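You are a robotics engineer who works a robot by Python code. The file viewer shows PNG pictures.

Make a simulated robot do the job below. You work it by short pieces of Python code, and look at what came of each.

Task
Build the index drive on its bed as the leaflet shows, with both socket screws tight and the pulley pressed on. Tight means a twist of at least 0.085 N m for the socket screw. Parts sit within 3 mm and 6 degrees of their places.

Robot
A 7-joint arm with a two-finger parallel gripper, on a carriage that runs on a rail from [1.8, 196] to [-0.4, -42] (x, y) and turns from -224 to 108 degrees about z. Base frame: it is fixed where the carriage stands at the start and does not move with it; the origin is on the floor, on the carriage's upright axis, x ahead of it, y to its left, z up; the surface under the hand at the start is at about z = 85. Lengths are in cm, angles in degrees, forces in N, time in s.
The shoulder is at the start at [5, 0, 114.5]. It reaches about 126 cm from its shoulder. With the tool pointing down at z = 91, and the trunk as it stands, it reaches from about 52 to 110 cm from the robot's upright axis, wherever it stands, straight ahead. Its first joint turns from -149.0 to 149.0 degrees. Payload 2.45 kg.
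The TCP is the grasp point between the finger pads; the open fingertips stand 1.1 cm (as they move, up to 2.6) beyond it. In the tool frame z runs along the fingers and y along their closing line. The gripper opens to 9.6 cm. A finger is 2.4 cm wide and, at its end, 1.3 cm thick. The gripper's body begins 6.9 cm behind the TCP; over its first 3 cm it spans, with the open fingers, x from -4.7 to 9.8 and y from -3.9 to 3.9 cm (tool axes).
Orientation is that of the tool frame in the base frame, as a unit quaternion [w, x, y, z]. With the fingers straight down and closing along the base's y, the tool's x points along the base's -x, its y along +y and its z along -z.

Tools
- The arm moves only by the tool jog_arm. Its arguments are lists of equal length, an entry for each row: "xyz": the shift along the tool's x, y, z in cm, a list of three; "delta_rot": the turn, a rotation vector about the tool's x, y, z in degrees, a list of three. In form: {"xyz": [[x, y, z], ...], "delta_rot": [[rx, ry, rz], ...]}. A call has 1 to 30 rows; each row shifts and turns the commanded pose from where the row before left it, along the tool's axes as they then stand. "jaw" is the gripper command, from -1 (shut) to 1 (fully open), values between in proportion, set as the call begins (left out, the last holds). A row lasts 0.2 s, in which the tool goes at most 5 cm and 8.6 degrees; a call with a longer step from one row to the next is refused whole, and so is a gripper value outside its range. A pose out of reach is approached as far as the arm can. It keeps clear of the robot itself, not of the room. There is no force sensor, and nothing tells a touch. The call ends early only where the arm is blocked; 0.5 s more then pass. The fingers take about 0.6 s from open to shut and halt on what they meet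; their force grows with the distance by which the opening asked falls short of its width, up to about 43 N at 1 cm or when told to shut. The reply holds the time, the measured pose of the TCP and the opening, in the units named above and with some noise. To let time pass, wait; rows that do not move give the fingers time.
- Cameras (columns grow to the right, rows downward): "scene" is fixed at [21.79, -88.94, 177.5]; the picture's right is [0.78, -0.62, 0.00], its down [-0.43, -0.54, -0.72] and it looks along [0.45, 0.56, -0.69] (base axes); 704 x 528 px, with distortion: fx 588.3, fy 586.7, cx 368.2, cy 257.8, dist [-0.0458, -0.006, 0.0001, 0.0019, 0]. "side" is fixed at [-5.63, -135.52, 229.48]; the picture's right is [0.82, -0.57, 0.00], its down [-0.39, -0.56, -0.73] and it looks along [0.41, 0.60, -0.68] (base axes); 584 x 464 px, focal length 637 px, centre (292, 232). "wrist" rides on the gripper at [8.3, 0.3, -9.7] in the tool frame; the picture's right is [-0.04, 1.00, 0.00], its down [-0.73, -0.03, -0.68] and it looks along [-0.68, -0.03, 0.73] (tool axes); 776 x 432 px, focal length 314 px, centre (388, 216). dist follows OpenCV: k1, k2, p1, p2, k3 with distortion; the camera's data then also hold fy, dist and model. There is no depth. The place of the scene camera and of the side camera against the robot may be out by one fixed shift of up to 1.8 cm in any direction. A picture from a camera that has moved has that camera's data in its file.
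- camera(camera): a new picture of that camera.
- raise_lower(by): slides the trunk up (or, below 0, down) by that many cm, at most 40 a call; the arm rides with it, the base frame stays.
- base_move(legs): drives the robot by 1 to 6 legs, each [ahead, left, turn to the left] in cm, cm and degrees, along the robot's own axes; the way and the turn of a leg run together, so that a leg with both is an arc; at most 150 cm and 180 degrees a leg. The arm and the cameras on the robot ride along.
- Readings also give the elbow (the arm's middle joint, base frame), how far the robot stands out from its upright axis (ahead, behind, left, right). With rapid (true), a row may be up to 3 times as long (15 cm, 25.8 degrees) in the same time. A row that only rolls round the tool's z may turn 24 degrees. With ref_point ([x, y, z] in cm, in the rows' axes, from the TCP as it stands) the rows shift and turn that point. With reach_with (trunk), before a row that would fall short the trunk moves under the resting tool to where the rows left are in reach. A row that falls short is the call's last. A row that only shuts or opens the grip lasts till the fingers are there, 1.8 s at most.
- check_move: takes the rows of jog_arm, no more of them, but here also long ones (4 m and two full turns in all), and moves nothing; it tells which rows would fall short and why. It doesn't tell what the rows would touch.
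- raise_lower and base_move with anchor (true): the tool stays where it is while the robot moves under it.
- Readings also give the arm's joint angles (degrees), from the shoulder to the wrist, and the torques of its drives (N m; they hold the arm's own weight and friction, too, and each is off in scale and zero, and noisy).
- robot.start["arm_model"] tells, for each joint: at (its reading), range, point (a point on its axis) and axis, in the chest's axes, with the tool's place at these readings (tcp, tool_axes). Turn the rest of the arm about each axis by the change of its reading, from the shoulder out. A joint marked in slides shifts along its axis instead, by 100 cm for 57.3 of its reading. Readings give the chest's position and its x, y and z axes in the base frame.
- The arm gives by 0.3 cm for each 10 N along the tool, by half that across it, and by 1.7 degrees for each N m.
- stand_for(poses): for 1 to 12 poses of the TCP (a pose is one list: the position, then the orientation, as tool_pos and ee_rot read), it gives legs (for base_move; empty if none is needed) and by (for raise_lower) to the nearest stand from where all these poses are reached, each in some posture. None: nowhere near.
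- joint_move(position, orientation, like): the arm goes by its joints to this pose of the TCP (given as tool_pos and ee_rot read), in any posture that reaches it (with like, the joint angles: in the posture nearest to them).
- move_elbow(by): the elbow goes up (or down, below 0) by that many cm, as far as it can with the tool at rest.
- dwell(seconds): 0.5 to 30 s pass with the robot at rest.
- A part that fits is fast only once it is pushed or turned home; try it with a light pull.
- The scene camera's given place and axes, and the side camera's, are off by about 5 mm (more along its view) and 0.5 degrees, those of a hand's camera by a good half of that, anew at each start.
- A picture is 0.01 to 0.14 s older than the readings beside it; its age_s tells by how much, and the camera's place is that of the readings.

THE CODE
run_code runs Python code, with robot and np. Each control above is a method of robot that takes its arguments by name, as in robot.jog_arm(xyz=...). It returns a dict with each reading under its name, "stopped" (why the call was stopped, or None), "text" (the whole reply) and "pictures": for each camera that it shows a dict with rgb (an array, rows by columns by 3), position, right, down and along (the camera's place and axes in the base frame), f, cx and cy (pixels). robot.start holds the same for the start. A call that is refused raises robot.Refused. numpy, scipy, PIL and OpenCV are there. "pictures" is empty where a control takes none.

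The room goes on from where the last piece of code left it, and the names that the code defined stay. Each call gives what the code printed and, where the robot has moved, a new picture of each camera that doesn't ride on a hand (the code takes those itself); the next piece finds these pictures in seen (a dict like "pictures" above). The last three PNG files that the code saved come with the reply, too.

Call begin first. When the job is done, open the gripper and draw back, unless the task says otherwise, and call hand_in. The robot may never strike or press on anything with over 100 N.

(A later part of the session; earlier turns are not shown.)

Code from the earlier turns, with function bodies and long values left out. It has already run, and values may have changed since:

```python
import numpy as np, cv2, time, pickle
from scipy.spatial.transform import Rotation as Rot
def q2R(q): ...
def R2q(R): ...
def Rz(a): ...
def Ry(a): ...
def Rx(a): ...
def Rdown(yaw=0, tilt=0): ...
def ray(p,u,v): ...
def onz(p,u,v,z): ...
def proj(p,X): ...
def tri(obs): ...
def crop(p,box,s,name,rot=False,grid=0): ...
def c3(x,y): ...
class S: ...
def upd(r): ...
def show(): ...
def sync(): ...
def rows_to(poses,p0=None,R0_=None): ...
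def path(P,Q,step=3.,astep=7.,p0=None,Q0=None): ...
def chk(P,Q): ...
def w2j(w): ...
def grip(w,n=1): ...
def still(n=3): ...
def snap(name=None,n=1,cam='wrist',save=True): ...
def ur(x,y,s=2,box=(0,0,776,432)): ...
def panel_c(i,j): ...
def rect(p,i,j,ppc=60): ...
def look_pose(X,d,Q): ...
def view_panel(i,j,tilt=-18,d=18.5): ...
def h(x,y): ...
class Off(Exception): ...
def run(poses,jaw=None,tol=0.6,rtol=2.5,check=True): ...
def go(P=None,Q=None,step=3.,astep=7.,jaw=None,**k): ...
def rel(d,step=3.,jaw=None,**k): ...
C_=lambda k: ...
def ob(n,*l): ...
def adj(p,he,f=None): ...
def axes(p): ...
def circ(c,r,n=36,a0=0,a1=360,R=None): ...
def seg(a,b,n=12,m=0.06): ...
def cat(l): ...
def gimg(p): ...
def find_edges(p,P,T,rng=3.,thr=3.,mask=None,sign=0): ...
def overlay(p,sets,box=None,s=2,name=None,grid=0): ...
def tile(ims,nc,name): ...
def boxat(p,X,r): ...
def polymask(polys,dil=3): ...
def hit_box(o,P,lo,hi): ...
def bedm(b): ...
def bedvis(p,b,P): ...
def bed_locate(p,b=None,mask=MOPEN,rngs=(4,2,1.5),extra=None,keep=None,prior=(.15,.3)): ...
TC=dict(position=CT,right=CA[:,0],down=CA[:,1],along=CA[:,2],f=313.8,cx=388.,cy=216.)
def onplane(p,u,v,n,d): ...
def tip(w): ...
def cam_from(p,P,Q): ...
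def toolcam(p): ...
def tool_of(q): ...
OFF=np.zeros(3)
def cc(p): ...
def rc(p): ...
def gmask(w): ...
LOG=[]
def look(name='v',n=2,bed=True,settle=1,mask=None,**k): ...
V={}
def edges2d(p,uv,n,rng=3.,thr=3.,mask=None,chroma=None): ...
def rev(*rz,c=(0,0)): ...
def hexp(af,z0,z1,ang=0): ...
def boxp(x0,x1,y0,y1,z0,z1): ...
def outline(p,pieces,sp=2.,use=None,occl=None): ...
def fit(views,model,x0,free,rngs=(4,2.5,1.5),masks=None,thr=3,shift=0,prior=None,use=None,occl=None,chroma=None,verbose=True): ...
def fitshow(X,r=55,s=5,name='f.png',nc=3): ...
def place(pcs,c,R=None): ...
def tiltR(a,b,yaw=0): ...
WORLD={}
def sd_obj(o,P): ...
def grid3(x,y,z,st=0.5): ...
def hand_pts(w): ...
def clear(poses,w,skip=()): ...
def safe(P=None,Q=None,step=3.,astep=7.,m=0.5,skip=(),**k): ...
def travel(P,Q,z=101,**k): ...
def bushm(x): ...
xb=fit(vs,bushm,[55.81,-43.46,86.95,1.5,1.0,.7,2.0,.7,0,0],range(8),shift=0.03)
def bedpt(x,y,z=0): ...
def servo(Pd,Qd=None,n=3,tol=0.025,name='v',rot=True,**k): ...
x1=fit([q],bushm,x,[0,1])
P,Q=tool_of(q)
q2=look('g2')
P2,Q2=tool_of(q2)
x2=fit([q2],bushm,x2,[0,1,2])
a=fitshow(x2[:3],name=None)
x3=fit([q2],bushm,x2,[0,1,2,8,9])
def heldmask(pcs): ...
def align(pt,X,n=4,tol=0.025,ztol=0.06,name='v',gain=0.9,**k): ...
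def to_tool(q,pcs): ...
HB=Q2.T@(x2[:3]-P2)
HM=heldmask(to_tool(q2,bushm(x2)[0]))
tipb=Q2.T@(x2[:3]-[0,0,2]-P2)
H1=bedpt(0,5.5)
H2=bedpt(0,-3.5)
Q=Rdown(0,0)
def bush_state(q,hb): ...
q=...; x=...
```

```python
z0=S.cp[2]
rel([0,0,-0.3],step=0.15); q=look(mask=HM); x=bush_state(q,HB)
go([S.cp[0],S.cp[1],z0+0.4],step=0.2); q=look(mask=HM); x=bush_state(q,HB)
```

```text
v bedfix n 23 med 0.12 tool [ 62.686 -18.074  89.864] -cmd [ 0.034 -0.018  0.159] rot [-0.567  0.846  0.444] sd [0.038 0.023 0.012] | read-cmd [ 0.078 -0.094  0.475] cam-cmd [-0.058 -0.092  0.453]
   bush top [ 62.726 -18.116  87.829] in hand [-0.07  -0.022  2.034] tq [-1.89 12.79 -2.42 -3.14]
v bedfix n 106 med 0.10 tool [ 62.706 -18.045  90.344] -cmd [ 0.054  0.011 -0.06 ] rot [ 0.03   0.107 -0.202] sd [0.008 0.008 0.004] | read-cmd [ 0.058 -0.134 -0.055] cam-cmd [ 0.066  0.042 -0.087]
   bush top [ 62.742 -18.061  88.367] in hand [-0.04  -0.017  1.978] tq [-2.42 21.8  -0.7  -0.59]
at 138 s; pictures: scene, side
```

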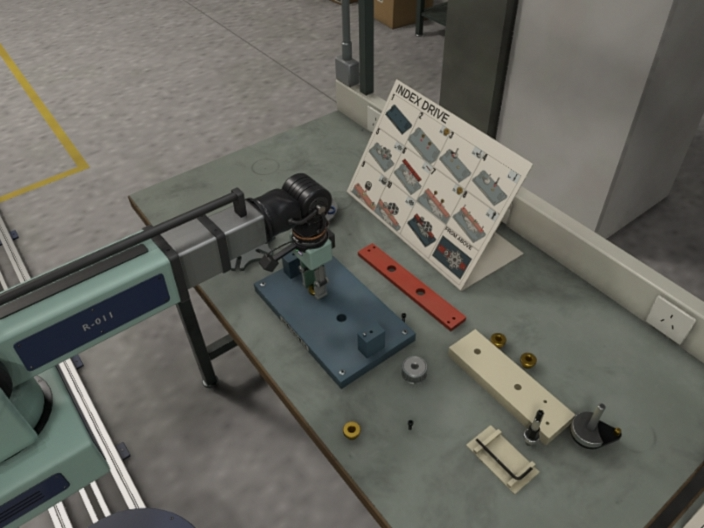

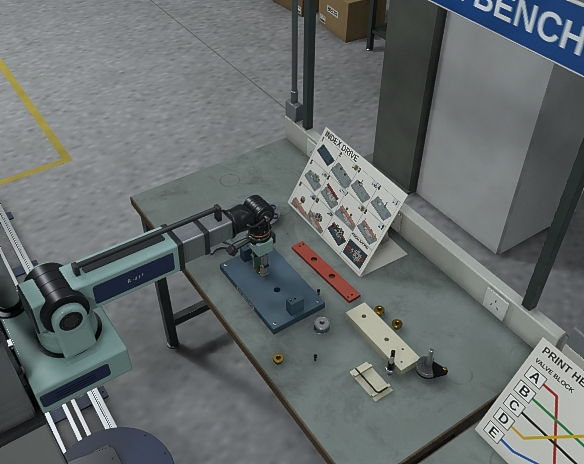

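```python
def look(name='v',n=2,bed=True,settle=1,mask=None,quiet=False,**k):
    if settle: still(settle)
    p=snap(name,n=n,save=False)
    Pc,Qc=tool_of(rc(p)); Pt=p['tp']+[-0.06,0.02,0.05]; Pm=(Pc+Pt)/2; Qm=Rot.from_matrix(np.array([Qc,p['tR']])).mean().as_matrix()
    Pk=p['cp']+OFF
    if np.linalg.norm(Pm-Pk)<0.17: Pm=(Pm+Pk)/2
    q=cam_from(p,Pm,Qm)
    if bed:
        m=gmask(S.w) if mask is None else (gmask(S.w)|mask)
        q=bed_locate(q,mask=m,**{**BEDKW,**k}); P,Q=tool_of(q)
        LOG.append((p['cp'],p['cR'],p['tp'],Pc,P,Q))
        if not quiet: print(name,'n',q['nok'],'med %.2f'%q['med'],'tool',P,'-cmd',P-p['cp'],'rot',Rot.from_matrix(Q@p['cR'].T).as_rotvec(degrees=True).round(2),'sd %.3f'%np.sqrt(np.diag(q['cov']))[:3].max(),'fix',(P-Pm).round(2))
    V[name]=q; return q
BEDKW={}; OFF=np.array([0,0,-0.05])
go([S.cp[0]-.02,S.cp[1]-.02,z0],step=0.2); q=look(mask=HM); x=bush_state(q,HB)
grip(4.2); rel([0,0,1],step=.5); rel([0,0,2]); q=look(); x=fit([q],bushm,np.r_[H1+[0,0,.8],xb[3:]],[0,1,2]); print(x[:3]-H1)
WORLD['bush1']=('cyl',H1[:2],1.5,87,88.2)
def pick_bush(name,c,yaw=0):
    Q=Rdown(yaw,0); grip(4.4)
    print(travel([c[0],c[1],91.5],Q,z=98)); q=look()
    x=fit([q],bushm,np.r_[c[0],c[1],86.99,xb[3:]],[0,1],rngs=(6,3,1.5)); fit([q],bushm,x,[0,1,3,5,6,7]); P,_=tool_of(q)
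    off=P-S.cp
    safe(np.array([x[0],x[1],88.92])-off,step=1.5,skip=[name]); q=look()
    x=fit([q],bushm,x,[0,1]); P,Q1=tool_of(q); print('before closing',Q1.T@(x[:3]-P))
    return x
x=pick_bush('b2',(49.47,-47.44)); crop(V['v'],(0,0,776,432),2,'c1.png')
```

```text
v n 104 med 0.12 tool [ 62.697 -18.056  90.17 ] -cmd [0.064 0.021 0.166] rot [ 0.2  -0.03 -0.19] sd 0.009 fix [0.03 0.02 0.03]
   bush top [ 62.746 -18.064  88.184] in hand [-0.048 -0.015  1.986] tq [-1.76 18.43 -1.57 -2.01]
v n 119 med 0.12 tool [ 62.627 -18.146  92.941] -cmd [-0.005 -0.069 -0.064] rot [ 0.22 -0.08 -0.21] sd 0.012 fix [-0.03 -0.05 -0.01]
fit [ 62.741 -18.061  88.192   1.487   0.994   0.753   2.004   0.722   0.      0.   ] sd [0.012 0.003 0.023] med 0.15 n 100 
[0.04  0.024 0.822]
[('b2', 2.08), ('table', 3.99), ('bed', 5.71), ('sA', 7.14)]
v n 92 med 0.09 tool [ 49.485 -47.389  91.316] -cmd [ 0.015  0.051 -0.184] rot [ 0.23  0.11 -0.11] sd 0.029 fix [ 0.    0.   -0.08]
fit [ 49.5   -47.487  86.99    1.487   0.994   0.753   2.004   0.722   0.      0.   ] sd [0.003 0.003] med 0.14 n 100 
fit [ 49.488 -47.485  86.99    1.483   0.994   0.72    1.987   0.591   0.      0.   ] sd [0.006 0.003 0.004 0.029 0.    0.006] med 0.16 n 96 
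v n 70 med 0.09 tool [ 49.493 -47.54   88.965] -cmd [ 0.007 -0.001 -0.14 ] rot [ 0.2   0.13 -0.14] sd 0.030 fix [ 0.04  0.01 -0.02]
fit [ 49.488 -47.501  86.99    1.487   0.994   0.753   2.004   0.722   0.      0.   ] sd [0.002 0.002] med 0.15 n 120 
before closing [0.    0.032 1.975]
at 149 s; pictures: scene, side, c1.png
```

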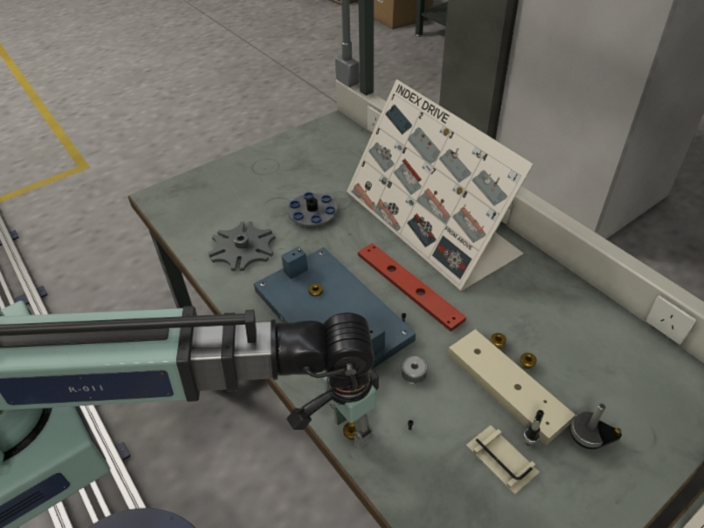

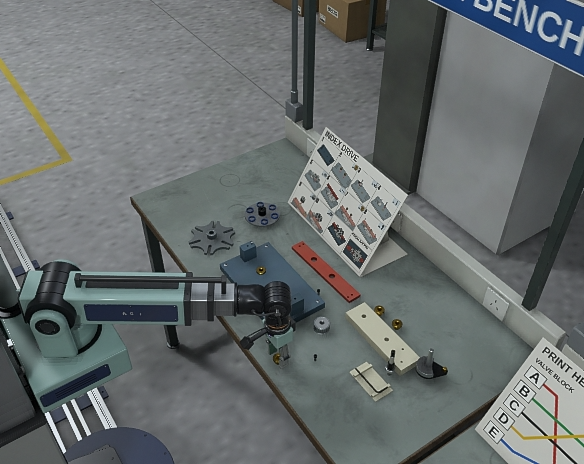

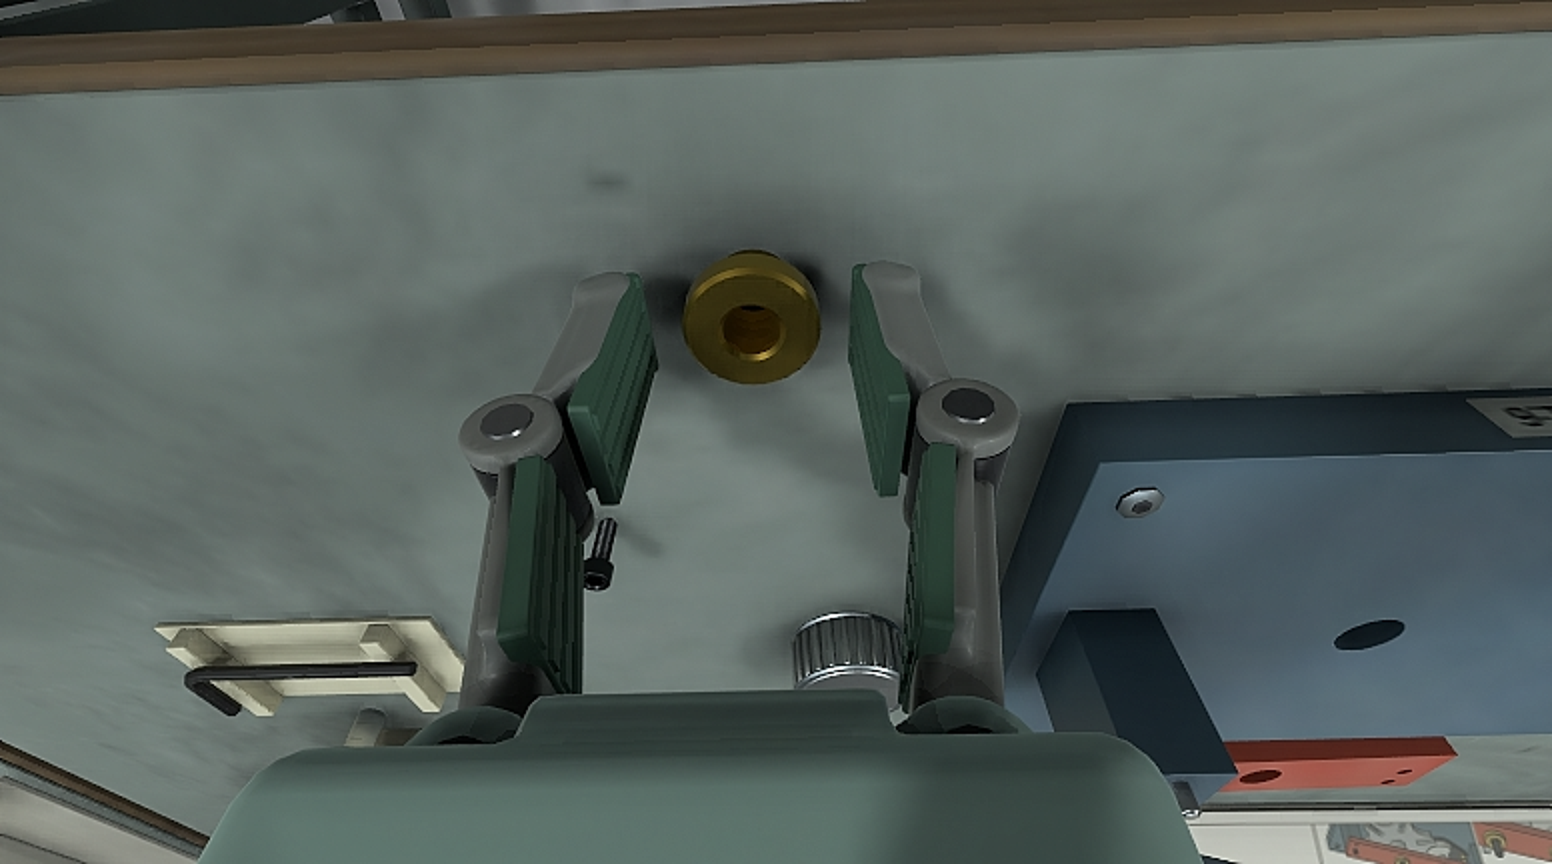

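```python
BEDKW=dict(keep=lambda P: np.hypot(*(P-H1)[:,:2].T)>1.2)
def lift_bush(x,name):
    global HB,HM,tipb
    grip(3.4); grip(2.0); q=look(); x1=fit([q],bushm,x,[0,1]); P,Q=tool_of(q); hb=Q.T@(x1[:3]-P); print('w',S.w,'in hand',hb)
    rel([0,0,1.0],step=0.5); rel([0,0,3],step=1.5); WORLD.pop(name,None)
    q2=look(); P2,Q2=tool_of(q2); x2=x1.copy(); x2[:3]=P2+Q2@hb
    x2=fit([q2],bushm,x2,[0,1,2]); HB=Q2.T@(x2[:3]-P2); print('in hand',HB); assert np.abs(HB-hb).max()<0.08
    HB=(HB+hb)/2; HM=heldmask(to_tool(q2,bushm(x2)[0])); tipb=HB+[0,0,2]
lift_bush(x,'b2')
Q=Rdown(0,0); print(travel(H2+[0,0,1.5]-Q@tipb,Q,z=99)); safe(H2+[0,0,.35]-Q@tipb,step=1)
q=align(tipb,H2+[0,0,.3],mask=HM,tol=0.03)
P,Q=tool_of(q); assert np.abs((P+Q@tipb-H2)[:2]).max()<0.06
for dz in (0.6,0.6,0.3,0.2):
    rel([0,0,-dz],step=0.2); q=look(mask=HM); x=bush_state(q,HB)
    if tool_of(q)[0][2]-S.cp[2]>0.12: break
crop(q,(250,80,520,260),4,'c1.png')
```

```text
v n 72 med 0.09 tool [ 49.484 -47.543  88.971] -cmd [-0.001 -0.005 -0.133] rot [ 0.2   0.16 -0.14] sd 0.027 fix [ 0.03  0.01 -0.02]
fit [ 49.484 -47.554  86.99    1.487   0.994   0.753   2.004   0.722   0.      0.   ] sd [0.003 0.003] med 0.16 n 88 
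w 2.98 in hand [-0.005 -0.017  1.981]
v n 109 med 0.13 tool [ 49.49  -47.531  93.001] -cmd [ 0.005  0.007 -0.103] rot [ 0.18  0.1  -0.19] sd 0.033 fix [-0.02  0.03 -0.04]
fit [ 49.506 -47.544  91.004   1.487   0.994   0.753   2.004   0.722   0.      0.   ] sd [0.008 0.003 0.013] med 0.07 n 87 
in hand [-0.019 -0.019  1.998]
[('bed', 2.87), ('postR', 4.36), ('bush1', 5.08), ('table', 5.27)]
v n 88 med 0.15 tool [ 62.666 -27.117  91.578] -cmd [ 0.061 -0.05  -0.131] rot [ 0.18  0.01 -0.15] sd 0.019 fix [-0.08  0.03  0.06]
   miss [-0.06   0.038  0.081]
v n 86 med 0.15 tool [ 62.59  -27.054  91.658] -cmd [ 0.039 -0.021 -0.124] rot [ 0.18 -0.04 -0.13] sd 0.024 fix [ 0.01 -0.03 -0.02]
   miss [ 0.012 -0.025  0.001]
v n 83 med 0.16 tool [ 62.599 -27.053  91.072] -cmd [ 0.048 -0.021 -0.11 ] rot [ 0.18  0.01 -0.16] sd 0.023 fix [ 0.02 -0.02 -0.04]
   bush top [ 62.619 -27.065  89.076] in hand [-0.02  -0.018  1.997] tq [-1.57 20.9  -1.72 -2.  ]
v n 81 med 0.16 tool [ 62.606 -27.038  90.485] -cmd [ 0.054 -0.006 -0.097] rot [ 0.16  0.05 -0.22] sd 0.025 fix [ 0.04  0.   -0.06]
   bush top [ 62.6   -27.051  88.525] in hand [ 0.004 -0.018  1.96 ] tq [-1.44 21.02 -2.15 -2.53]
v n 80 med 0.13 tool [ 62.607 -27.037  90.229] -cmd [ 0.055 -0.004 -0.053] rot [ 0.14  0.01 -0.21] sd 0.026 fix [0.03 0.02 0.  ]
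   bush top [ 62.6   -27.048  88.279] in hand [ 0.006 -0.016  1.95 ] tq [-1.09 21.51 -2.51 -3.39]
v n 79 med 0.15 tool [ 62.604 -27.028  90.174] -cmd [0.053 0.005 0.092] rot [ 0.11  0.03 -0.24] sd 0.028 fix [0.04 0.03 0.07]
   bush top [ 62.594 -27.041  88.232] in hand [ 0.009 -0.017  1.942] tq [-1.49 18.47 -2.78 -2.77]
at 165 s; pictures: scene, side, c1.png
```

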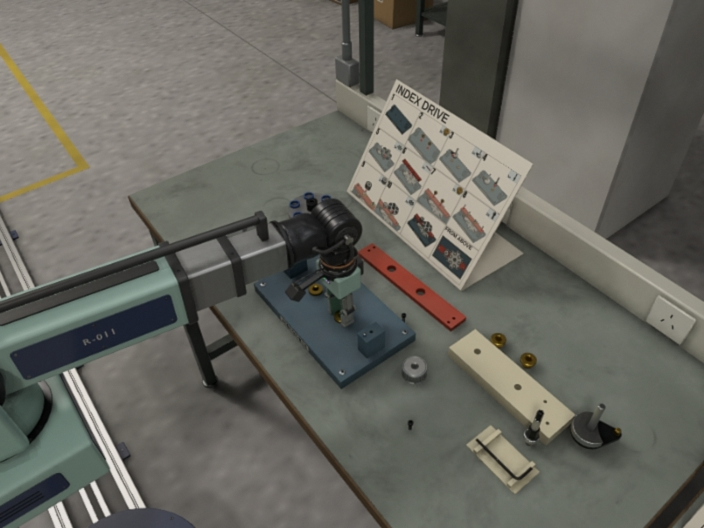

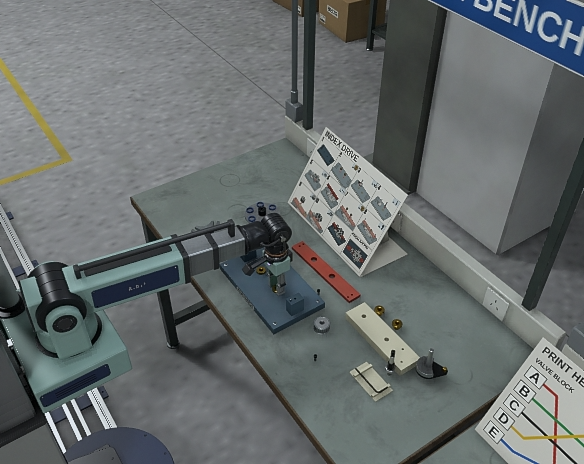

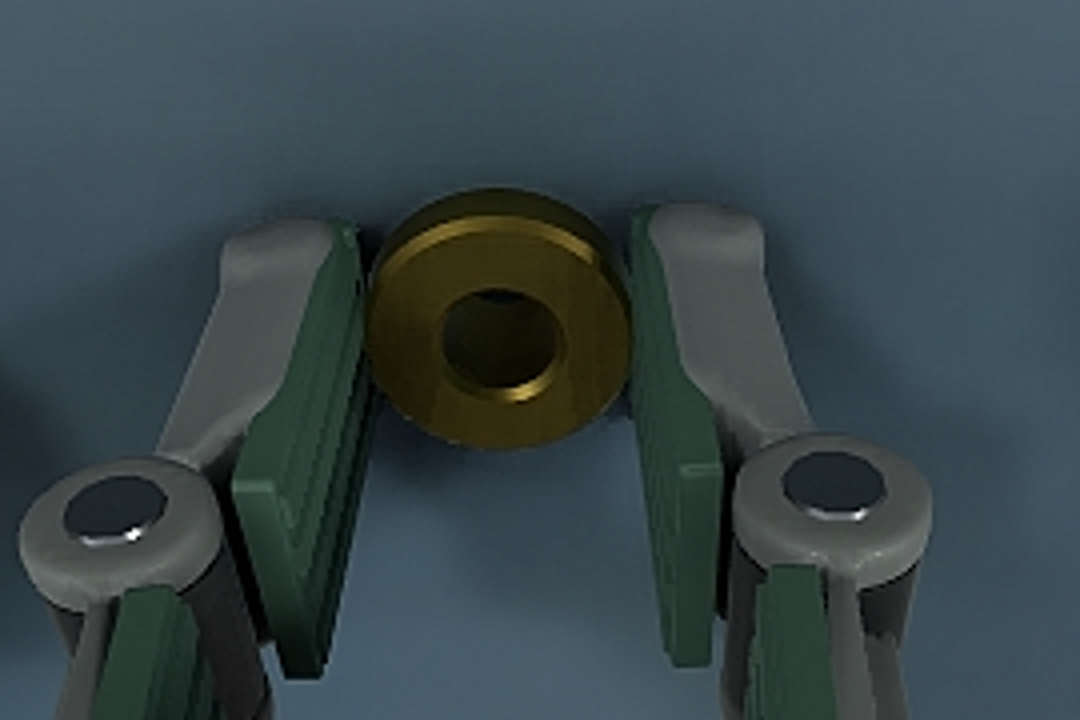

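```python
rel([0,0,-0.3],step=.15); rel([0,0,.3],step=.15); grip(4.2); rel([0,0,1],step=.5); rel([0,0,3])
WORLD['bush2']=('cyl',H2[:2],1.5,87,88.2)
BEDKW=dict(keep=lambda P: (np.hypot(*(P-H1)[:,:2].T)>1.2)&(np.hypot(*(P-H2)[:,:2].T)>1.2))
q=look(); x=fit([q],bushm,np.r_[H2+[0,0,.8],xb[3:]],[0,1,2]); print(x[:3]-H2)
grip(9.6)
for k,(yaw,tilt,tgt,d) in enumerate([(-10,-15,[76,-70.5,89.5],26),(-75,-15,[76.5,-70.5,89.5],26),(-115,-5,[77.5,-72,89],25)]):
    Q=Rdown(yaw,tilt); P=look_pose(tgt,d,Q); print(P,travel(P,Q,z=102,m=1.5)); look('k%d'%k,bed=False,n=3)
tile([crop(V['k%d'%k],(220,60,540,340),3,None,grid=20) for k in range(3)],2,'c1.png')
```

```text
v n 100 med 0.12 tool [ 62.557 -27.149  93.961] -cmd [ 0.006 -0.116 -0.121] rot [ 0.19 -0.03 -0.18] sd 0.019 fix [-0.04 -0.12 -0.04]
fit [ 62.623 -27.074  88.205   1.487   0.994   0.753   2.004   0.722   0.      0.   ] sd [0.011 0.003 0.022] med 0.13 n 99 
[0.006 0.011 0.835]
[ 64.809 -68.208  96.124] [('shaft', 4.98), ('stand', 7.24), ('leaflet', 9.0), ('block', 9.63)]
[ 73.847 -59.389  96.124] [('shaft', 4.74), ('block', 6.74), ('stand', 7.29), ('b4', 8.22)]
[ 81.713 -63.643  96.835] [('shaft', 5.15), ('crank', 6.55), ('block', 7.62), ('crankshaft', 7.79)]
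at 185 s; pictures: scene, side, c1.png
```

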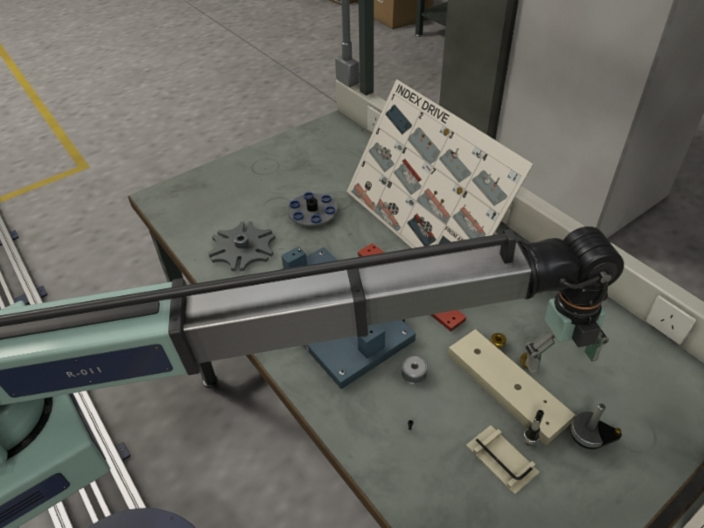

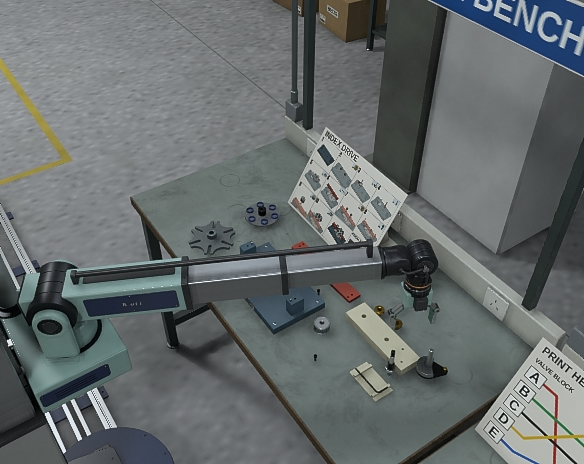

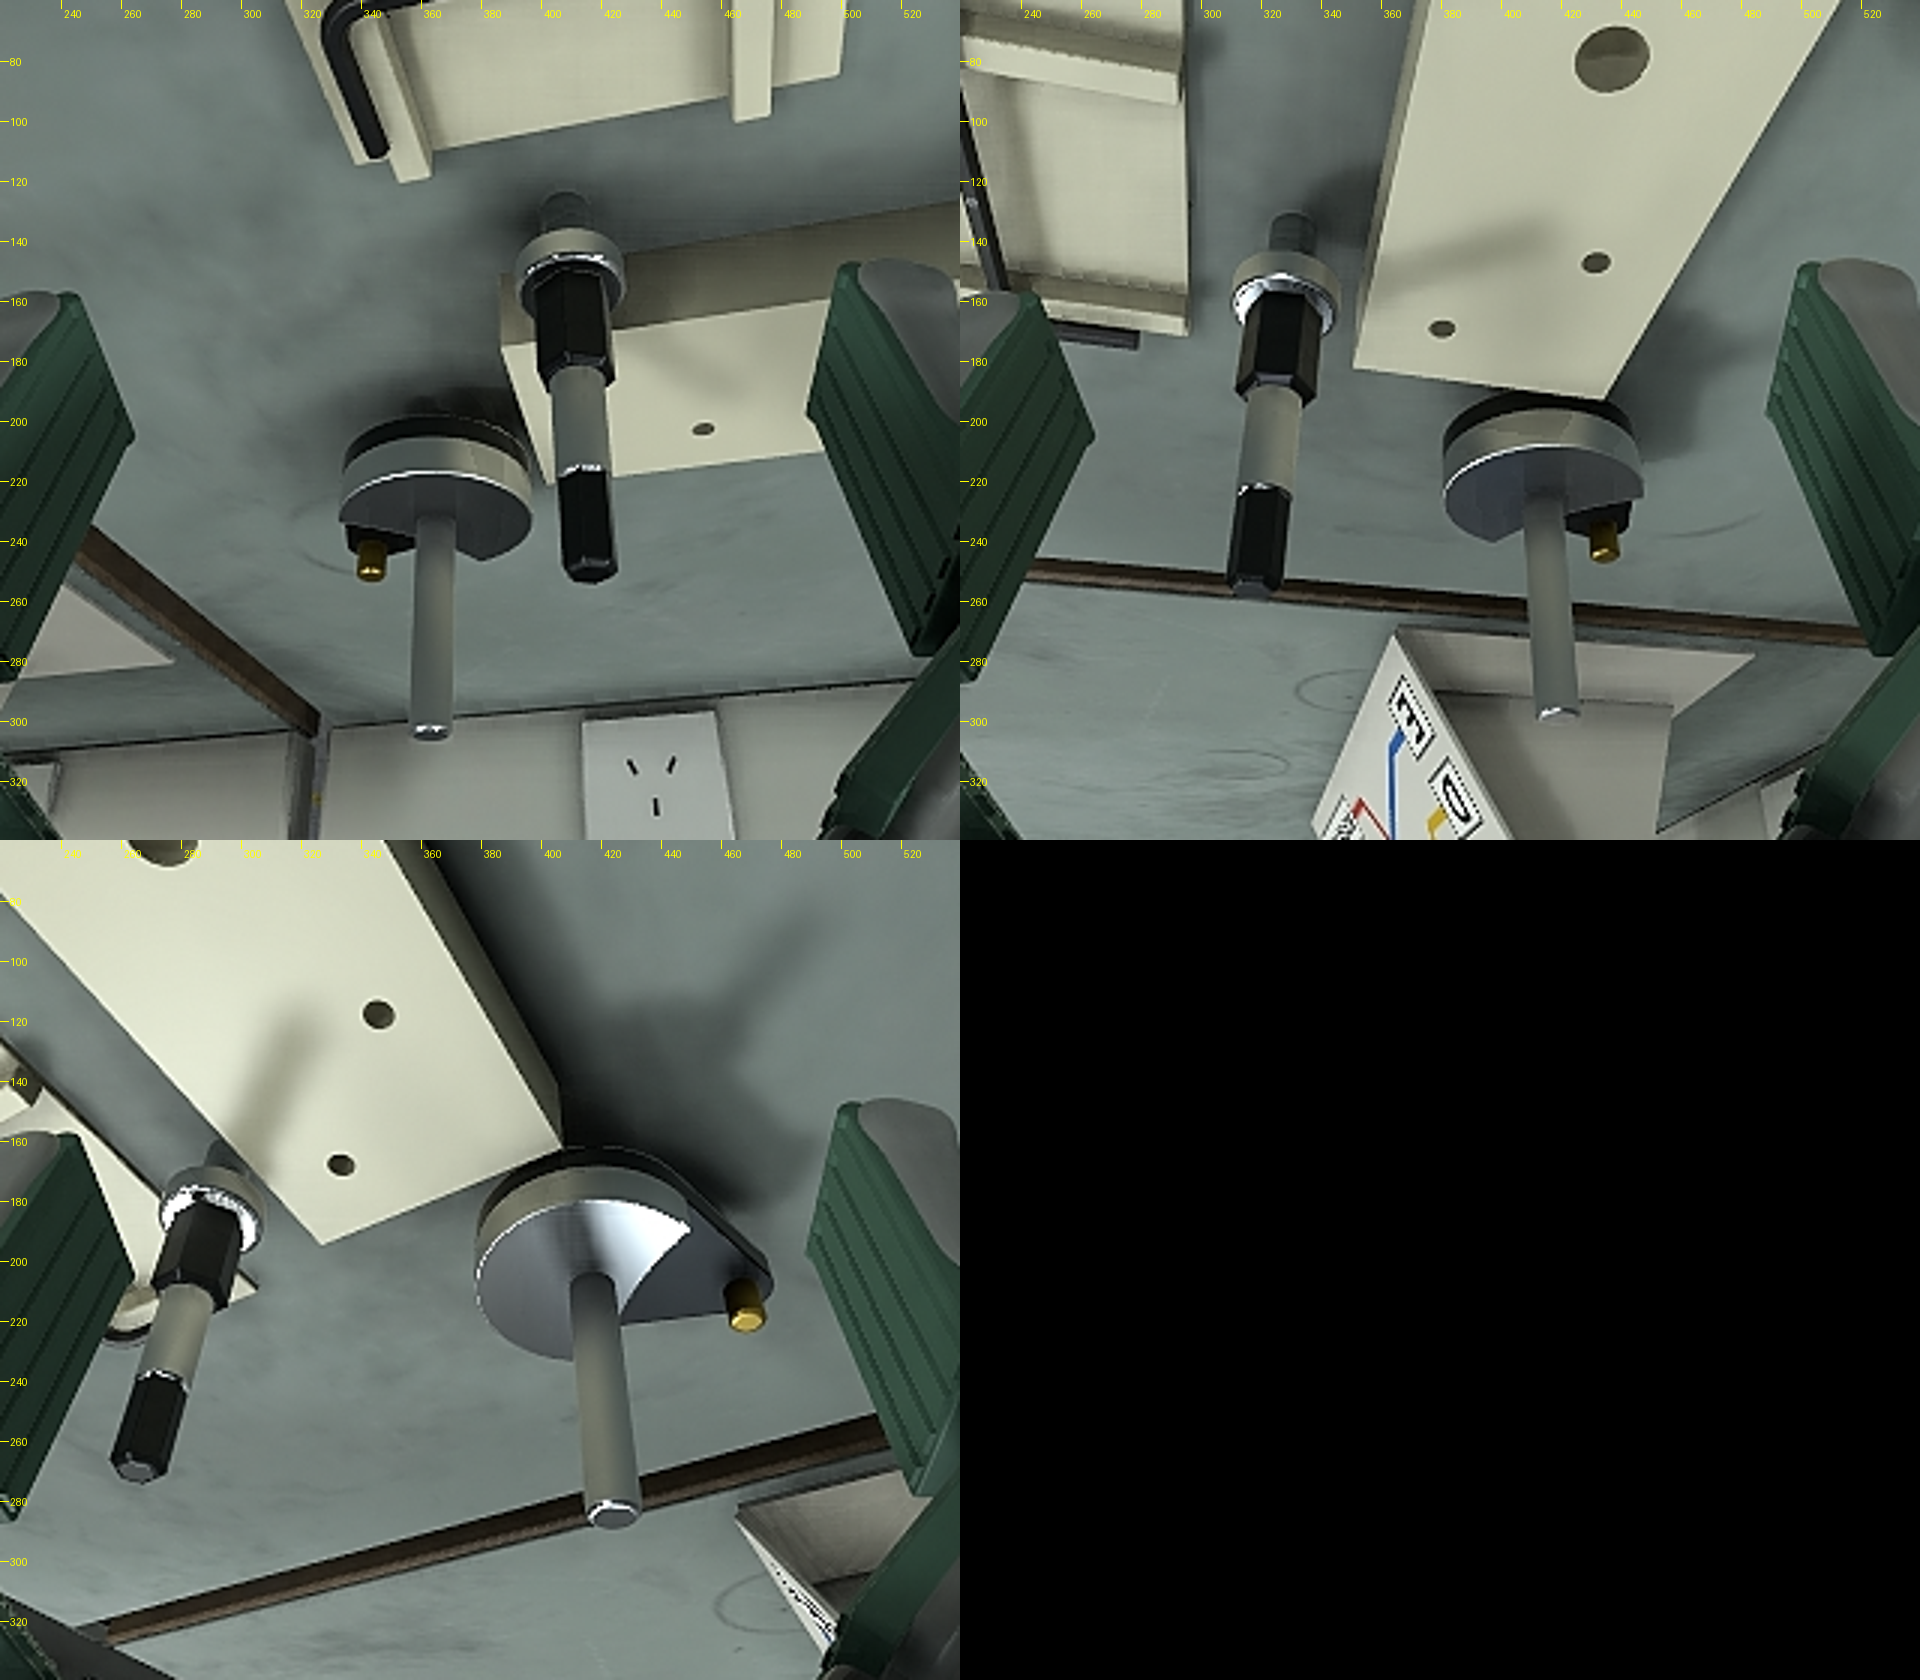

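```python
K=[V['k%d'%k] for k in range(3)]
def t3(k,x,y): return (K[k],220+(x-(960 if k==1 else 0))/3-.5,60+(y-(840 if k==2 else 0))/3-.5)
print('crank top',tri([t3(0,430,734),t3(1,1558,716),t3(2,613,1517)]))
print('pin top',tri([t3(0,371,575),t3(1,1605,555),t3(2,747,1321)]))
print('shaft top',tri([t3(0,590,574),t3(1,1253,590),t3(2,137,1470)]))
print('horn',tri([t3(1,1643,497),t3(2,690,1228)]),'horn2',tri([t3(0,482,561),t3(1,1494,543)]))
print('block corners',tri([t3(0,500,346),t3(1,1353,367),t3(2,321,1245)]),tri([t3(0,547,485),t3(1,1604,399),t3(2,563,1148)]))
def crankm(x):
    cx,cy,zt,ang,rs,Rd,zd1,zd0,Rp,rp,zp,a,b=x; T=tiltR(a,b,ang)
    arm=np.vstack([rev((Rd,zd0),(Rd,zd0+.6)),rev((0.9,zd0),(0.9,zd0+.6),c=(Rp,0))])
    D=rev((Rd,zd0+.6),(Rd,zd1-.05),(Rd-.05,zd1)); D=D[D[:,0]<Rd*0.55]
    pcs=[rev((rs-.1,0),(rs,-.1),(rs,zd1)),D,arm,rev((rp,zd0+.6),(rp,zp-.07),(rp-.07,zp),c=(Rp,0))]
    return place(pcs,(cx,cy,zt),T),None
```

```text
crank top (array([ 79.948, -73.099,  95.533]), [0.015, 0.027, 0.029])
pin top (array([ 83.084, -76.323,  88.879]), [0.015, 0.033, 0.041])
shaft top (array([ 71.919, -67.514,  95.142]), [0.026, 0.053, 0.074])
horn (array([ 82.86 , -72.288,  88.975]), [0.058, 0.058]) horn2 (array([ 77.857, -71.153,  91.598]), [0.061, 0.061])
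block corners (array([ 73.784, -69.642,  87.546]), [0.015, 0.052, 0.055]) (array([ 80.811, -69.696,  87.564]), [0.018, 0.023, 0.038])
at 185 s; pictures: none, as the robot has not moved
```

```python
xc=fit(K,crankm,[79.95,-73.1,95.55,-45.8,.6,3.0,-6.6,-8.4,4.5,.4,-6.65,0,0],range(11),shift=0.04,rngs=(5,3,2,1.5))
a=fitshow(xc[:3]-[0,0,5],r=80,s=4,name=None)
def shaftm(x):
    cx,cy,zt,ang,af1,z1,z2,af2,z3,rc_,z4,z5,a,b,rs=x; T=tiltR(a,b,ang)
    pcs=[np.vstack([hexp(af1,-.2,z1),hexp(af1-.3,0,0)]),rev((rs,z1-.05),(rs,z2)),np.vstack([hexp(af2,z2-.15,z3),hexp(af2-.25,z2,z2)]),rev((rc_-.08,z3),(rc_,z3-.08),(rc_,z4)),rev((rs,z4),(rs,z5+.1),(rs-.1,z5))]
    return place(pcs,(cx,cy,zt),T),None
best=[]
for ang in (0,15,30,45):
    xs=fit(K,shaftm,[71.92,-67.5,95.1,ang,1.0,-2.1,-4.3,1.5,-7.1,1.2,-8.1,-10.1,0,0,.6],[0,1,2,3,4,7,8,9,10,11,14],shift=0.04,rngs=(4,2,1.5))
b_=fitshow(xs[:3]-[0,0,5],r=80,s=4,name=None); tile(a+b_,3,'c1.png')
```

```text
fit [ 79.848 -73.084  95.307 -44.952   0.593   2.971  -6.635  -8.194   4.594   0.493  -6.855   0.      0.   ] sd [0.034 0.04  0.03  0.157 0.003 0.009 0.02  0.02  0.018 0.013 0.025] med 0.16 n 479 [[0.02, -0.0, -0.02], [-0.07, -0.03, -0.0], [0.03, 0.43, 0.02]]
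fit [ 71.923 -67.517  95.212   3.668   0.971  -2.1    -4.3     1.567  -7.223   1.126  -8.378 -10.243   0.      0.      0.59 ] sd [0.025 0.031 0.03  0.929 0.005 0.006 0.052 0.009 0.026 0.021 0.003] med 0.10 n 410 [[0.0, 0.01, 0.01], [0.01, 0.03, -0.04], [-0.01, -0.04, 0.02]]
fit [ 71.924 -67.517  95.213   3.412   0.972  -2.1    -4.3     1.566  -7.246   1.139  -8.362 -10.247   0.      0.      0.59 ] sd [0.025 0.031 0.03  0.868 0.005 0.006 0.051 0.01  0.026 0.021 0.003] med 0.10 n 412 [[-0.0, 0.01, 0.01], [0.02, 0.03, -0.04], [-0.02, -0.04, 0.02]]
fit [ 71.924 -67.517  95.214   3.5     0.971  -2.1    -4.3     1.567  -7.213   1.118  -8.395 -10.247   0.      0.      0.59 ] sd [0.025 0.031 0.03  0.876 0.005 0.006 0.045 0.01  0.026 0.021 0.003] med 0.10 n 411 [[-0.0, 0.01, 0.02], [0.02, 0.03, -0.04], [-0.01, -0.05, 0.02]]
fit [ 71.927 -67.516  95.211  63.463   0.972  -2.1    -4.3     1.566  -7.196   1.12   -8.382 -10.245   0.      0.      0.59 ] sd [0.025 0.031 0.03  0.95  0.005 0.007 0.046 0.009 0.025 0.021 0.003] med 0.11 n 410 [[-0.0, 0.01, 0.02], [0.02, 0.03, -0.04], [-0.01, -0.05, 0.02]]
at 185 s; pictures: c1.png
```

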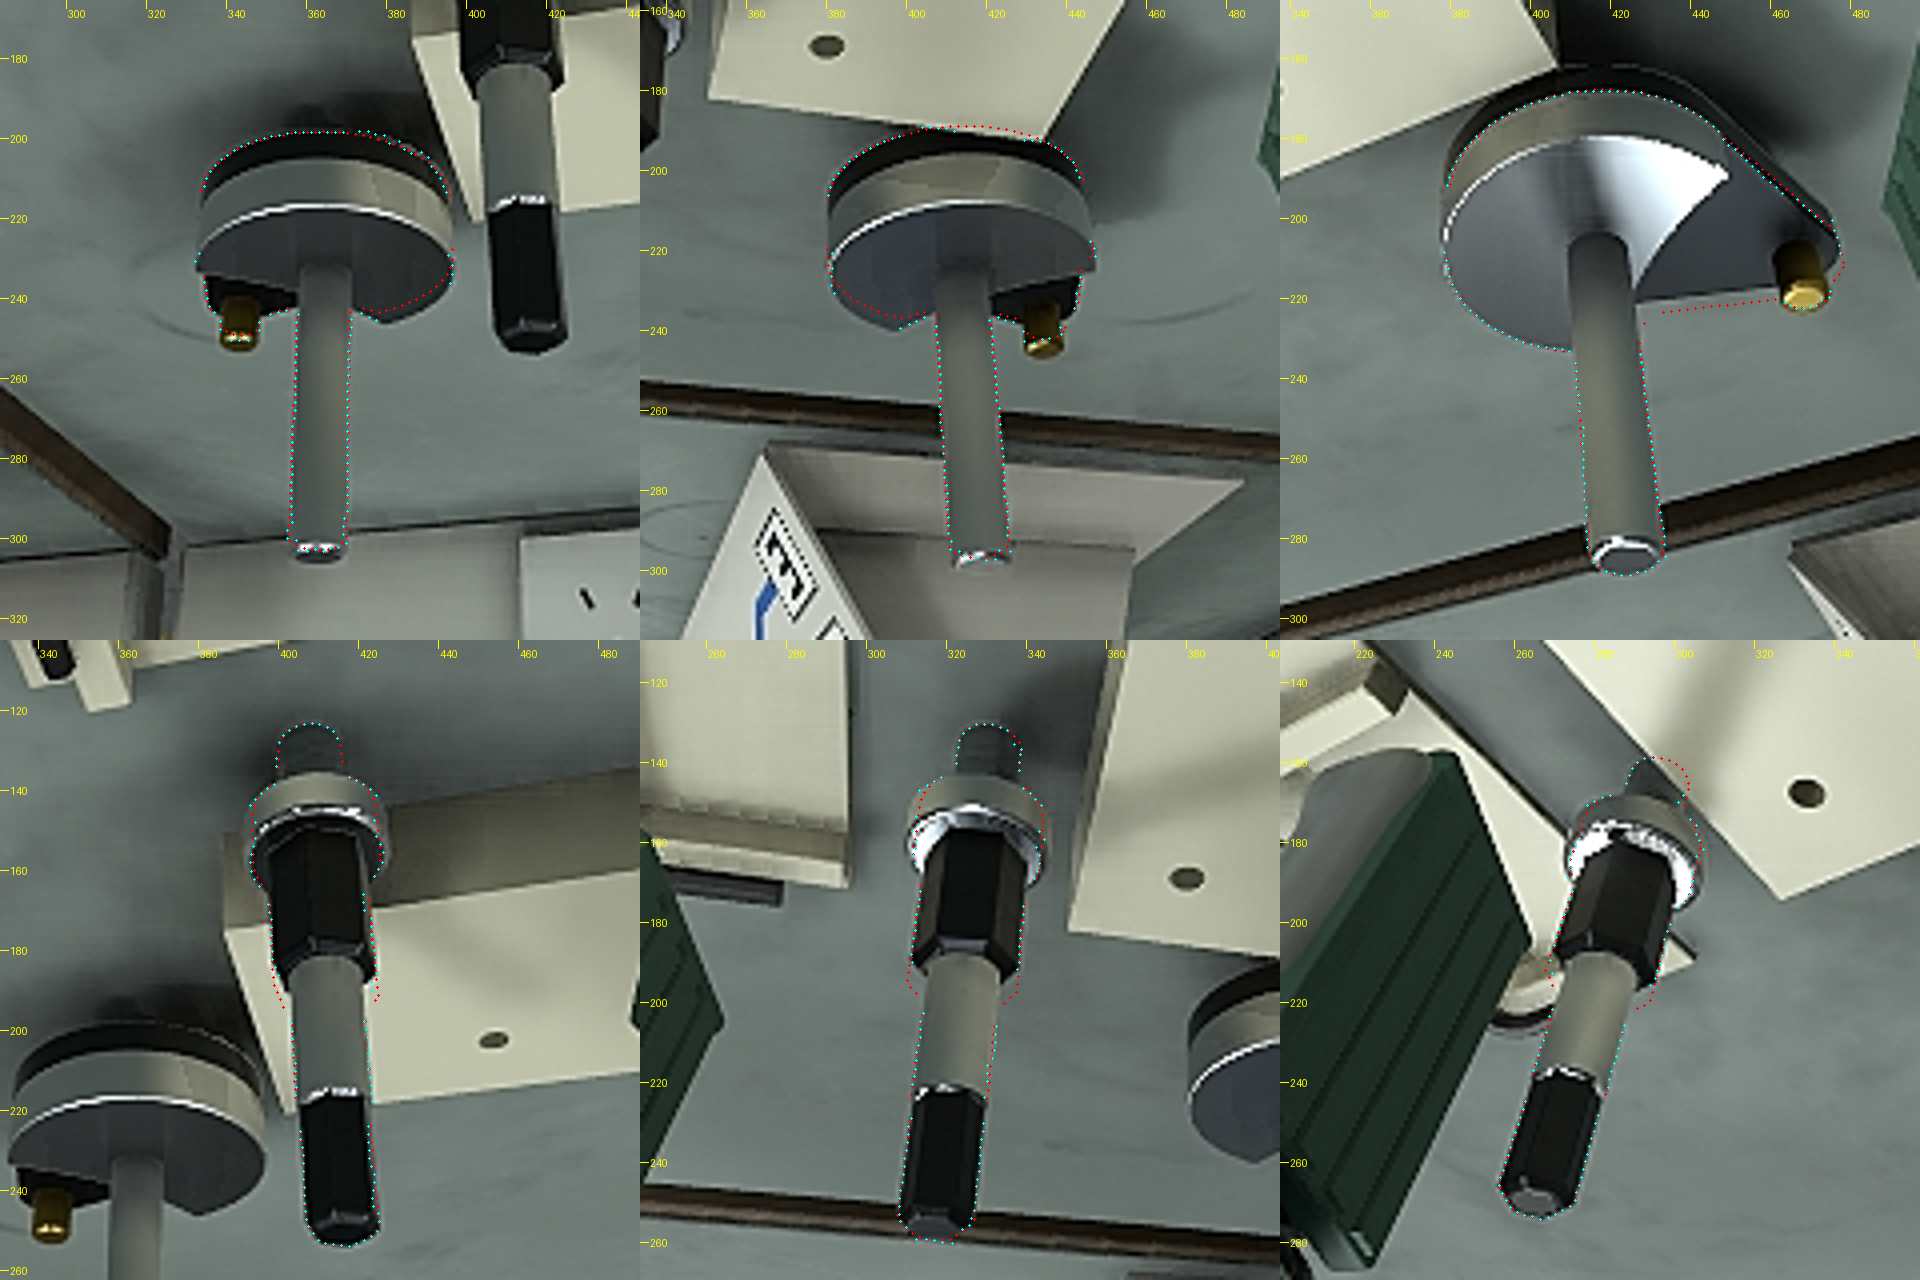

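```python
xs=fit(K,shaftm,[71.92,-67.52,95.2,3.5,.98,-2.1,-4.75,1.57,-7.3,1.2,-8.3,-10.2,0,0,.595],[0,1,2,3,4,6,7,8,9,10,11,14],shift=0.04,rngs=(2,1.5,1))
Q=Rdown(-135,0); print(travel([79.95+2.5,-73.1+2.5,99],Q,z=101,m=1.0)); look('k3',bed=False,n=3); K.append(V['k3'])
def crankm(x):
    cx,cy,zt,ang,rs,Rd,zd1,zd0,Rp,rp,zp,a,b=x; T=tiltR(a,b,ang); c=np.array([cx,cy,zt])
    D=rev((Rd,zd1-1.0),(Rd,zd1-.06),(Rd-.06,zd1)); D=D[D[:,0]<Rd*0.5]
    pcs=[rev((rs-.1,0),(rs,-.1),(rs,zd1)),rev((rp,zd1-1.0),(rp,zp-.07),(rp-.07,zp),c=(Rp,0))]
    cur=cat([circ(c+T@[0,0,zd1-.03],Rd-.03,60,70,290,R=T)])
    return place(pcs,c,T),cur
xc=np.array([79.95,-73.1,95.58,-45.8,.6,3.0,-6.6,-8.4,4.5,.42,-6.68,0,0])
tile([overlay(v,[(outline(v,crankm(xc)[0])[0],'red'),(crankm(xc)[1][0],'red')],boxat(v,xc[:3]-[0,0,5],90),5,grid=20) for v in K],2,'c1.png')
```

```text
fit [ 71.928 -67.517  95.215   4.043   0.971  -2.1    -4.794   1.568  -7.355   1.174  -8.315 -10.253   0.      0.      0.59 ] sd [0.026 0.031 0.029 0.784 0.005 0.016 0.006 0.036 0.011 0.026 0.021 0.003] med 0.09 n 425 [[-0.0, 0.01, 0.01], [0.02, 0.03, -0.04], [-0.01, -0.05, 0.02]]
[('crankshaft', 4.87), ('shaft', 4.87), ('crank', 7.89), ('leaflet', 9.0)]
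at 188 s; pictures: scene, side, c1.png
```

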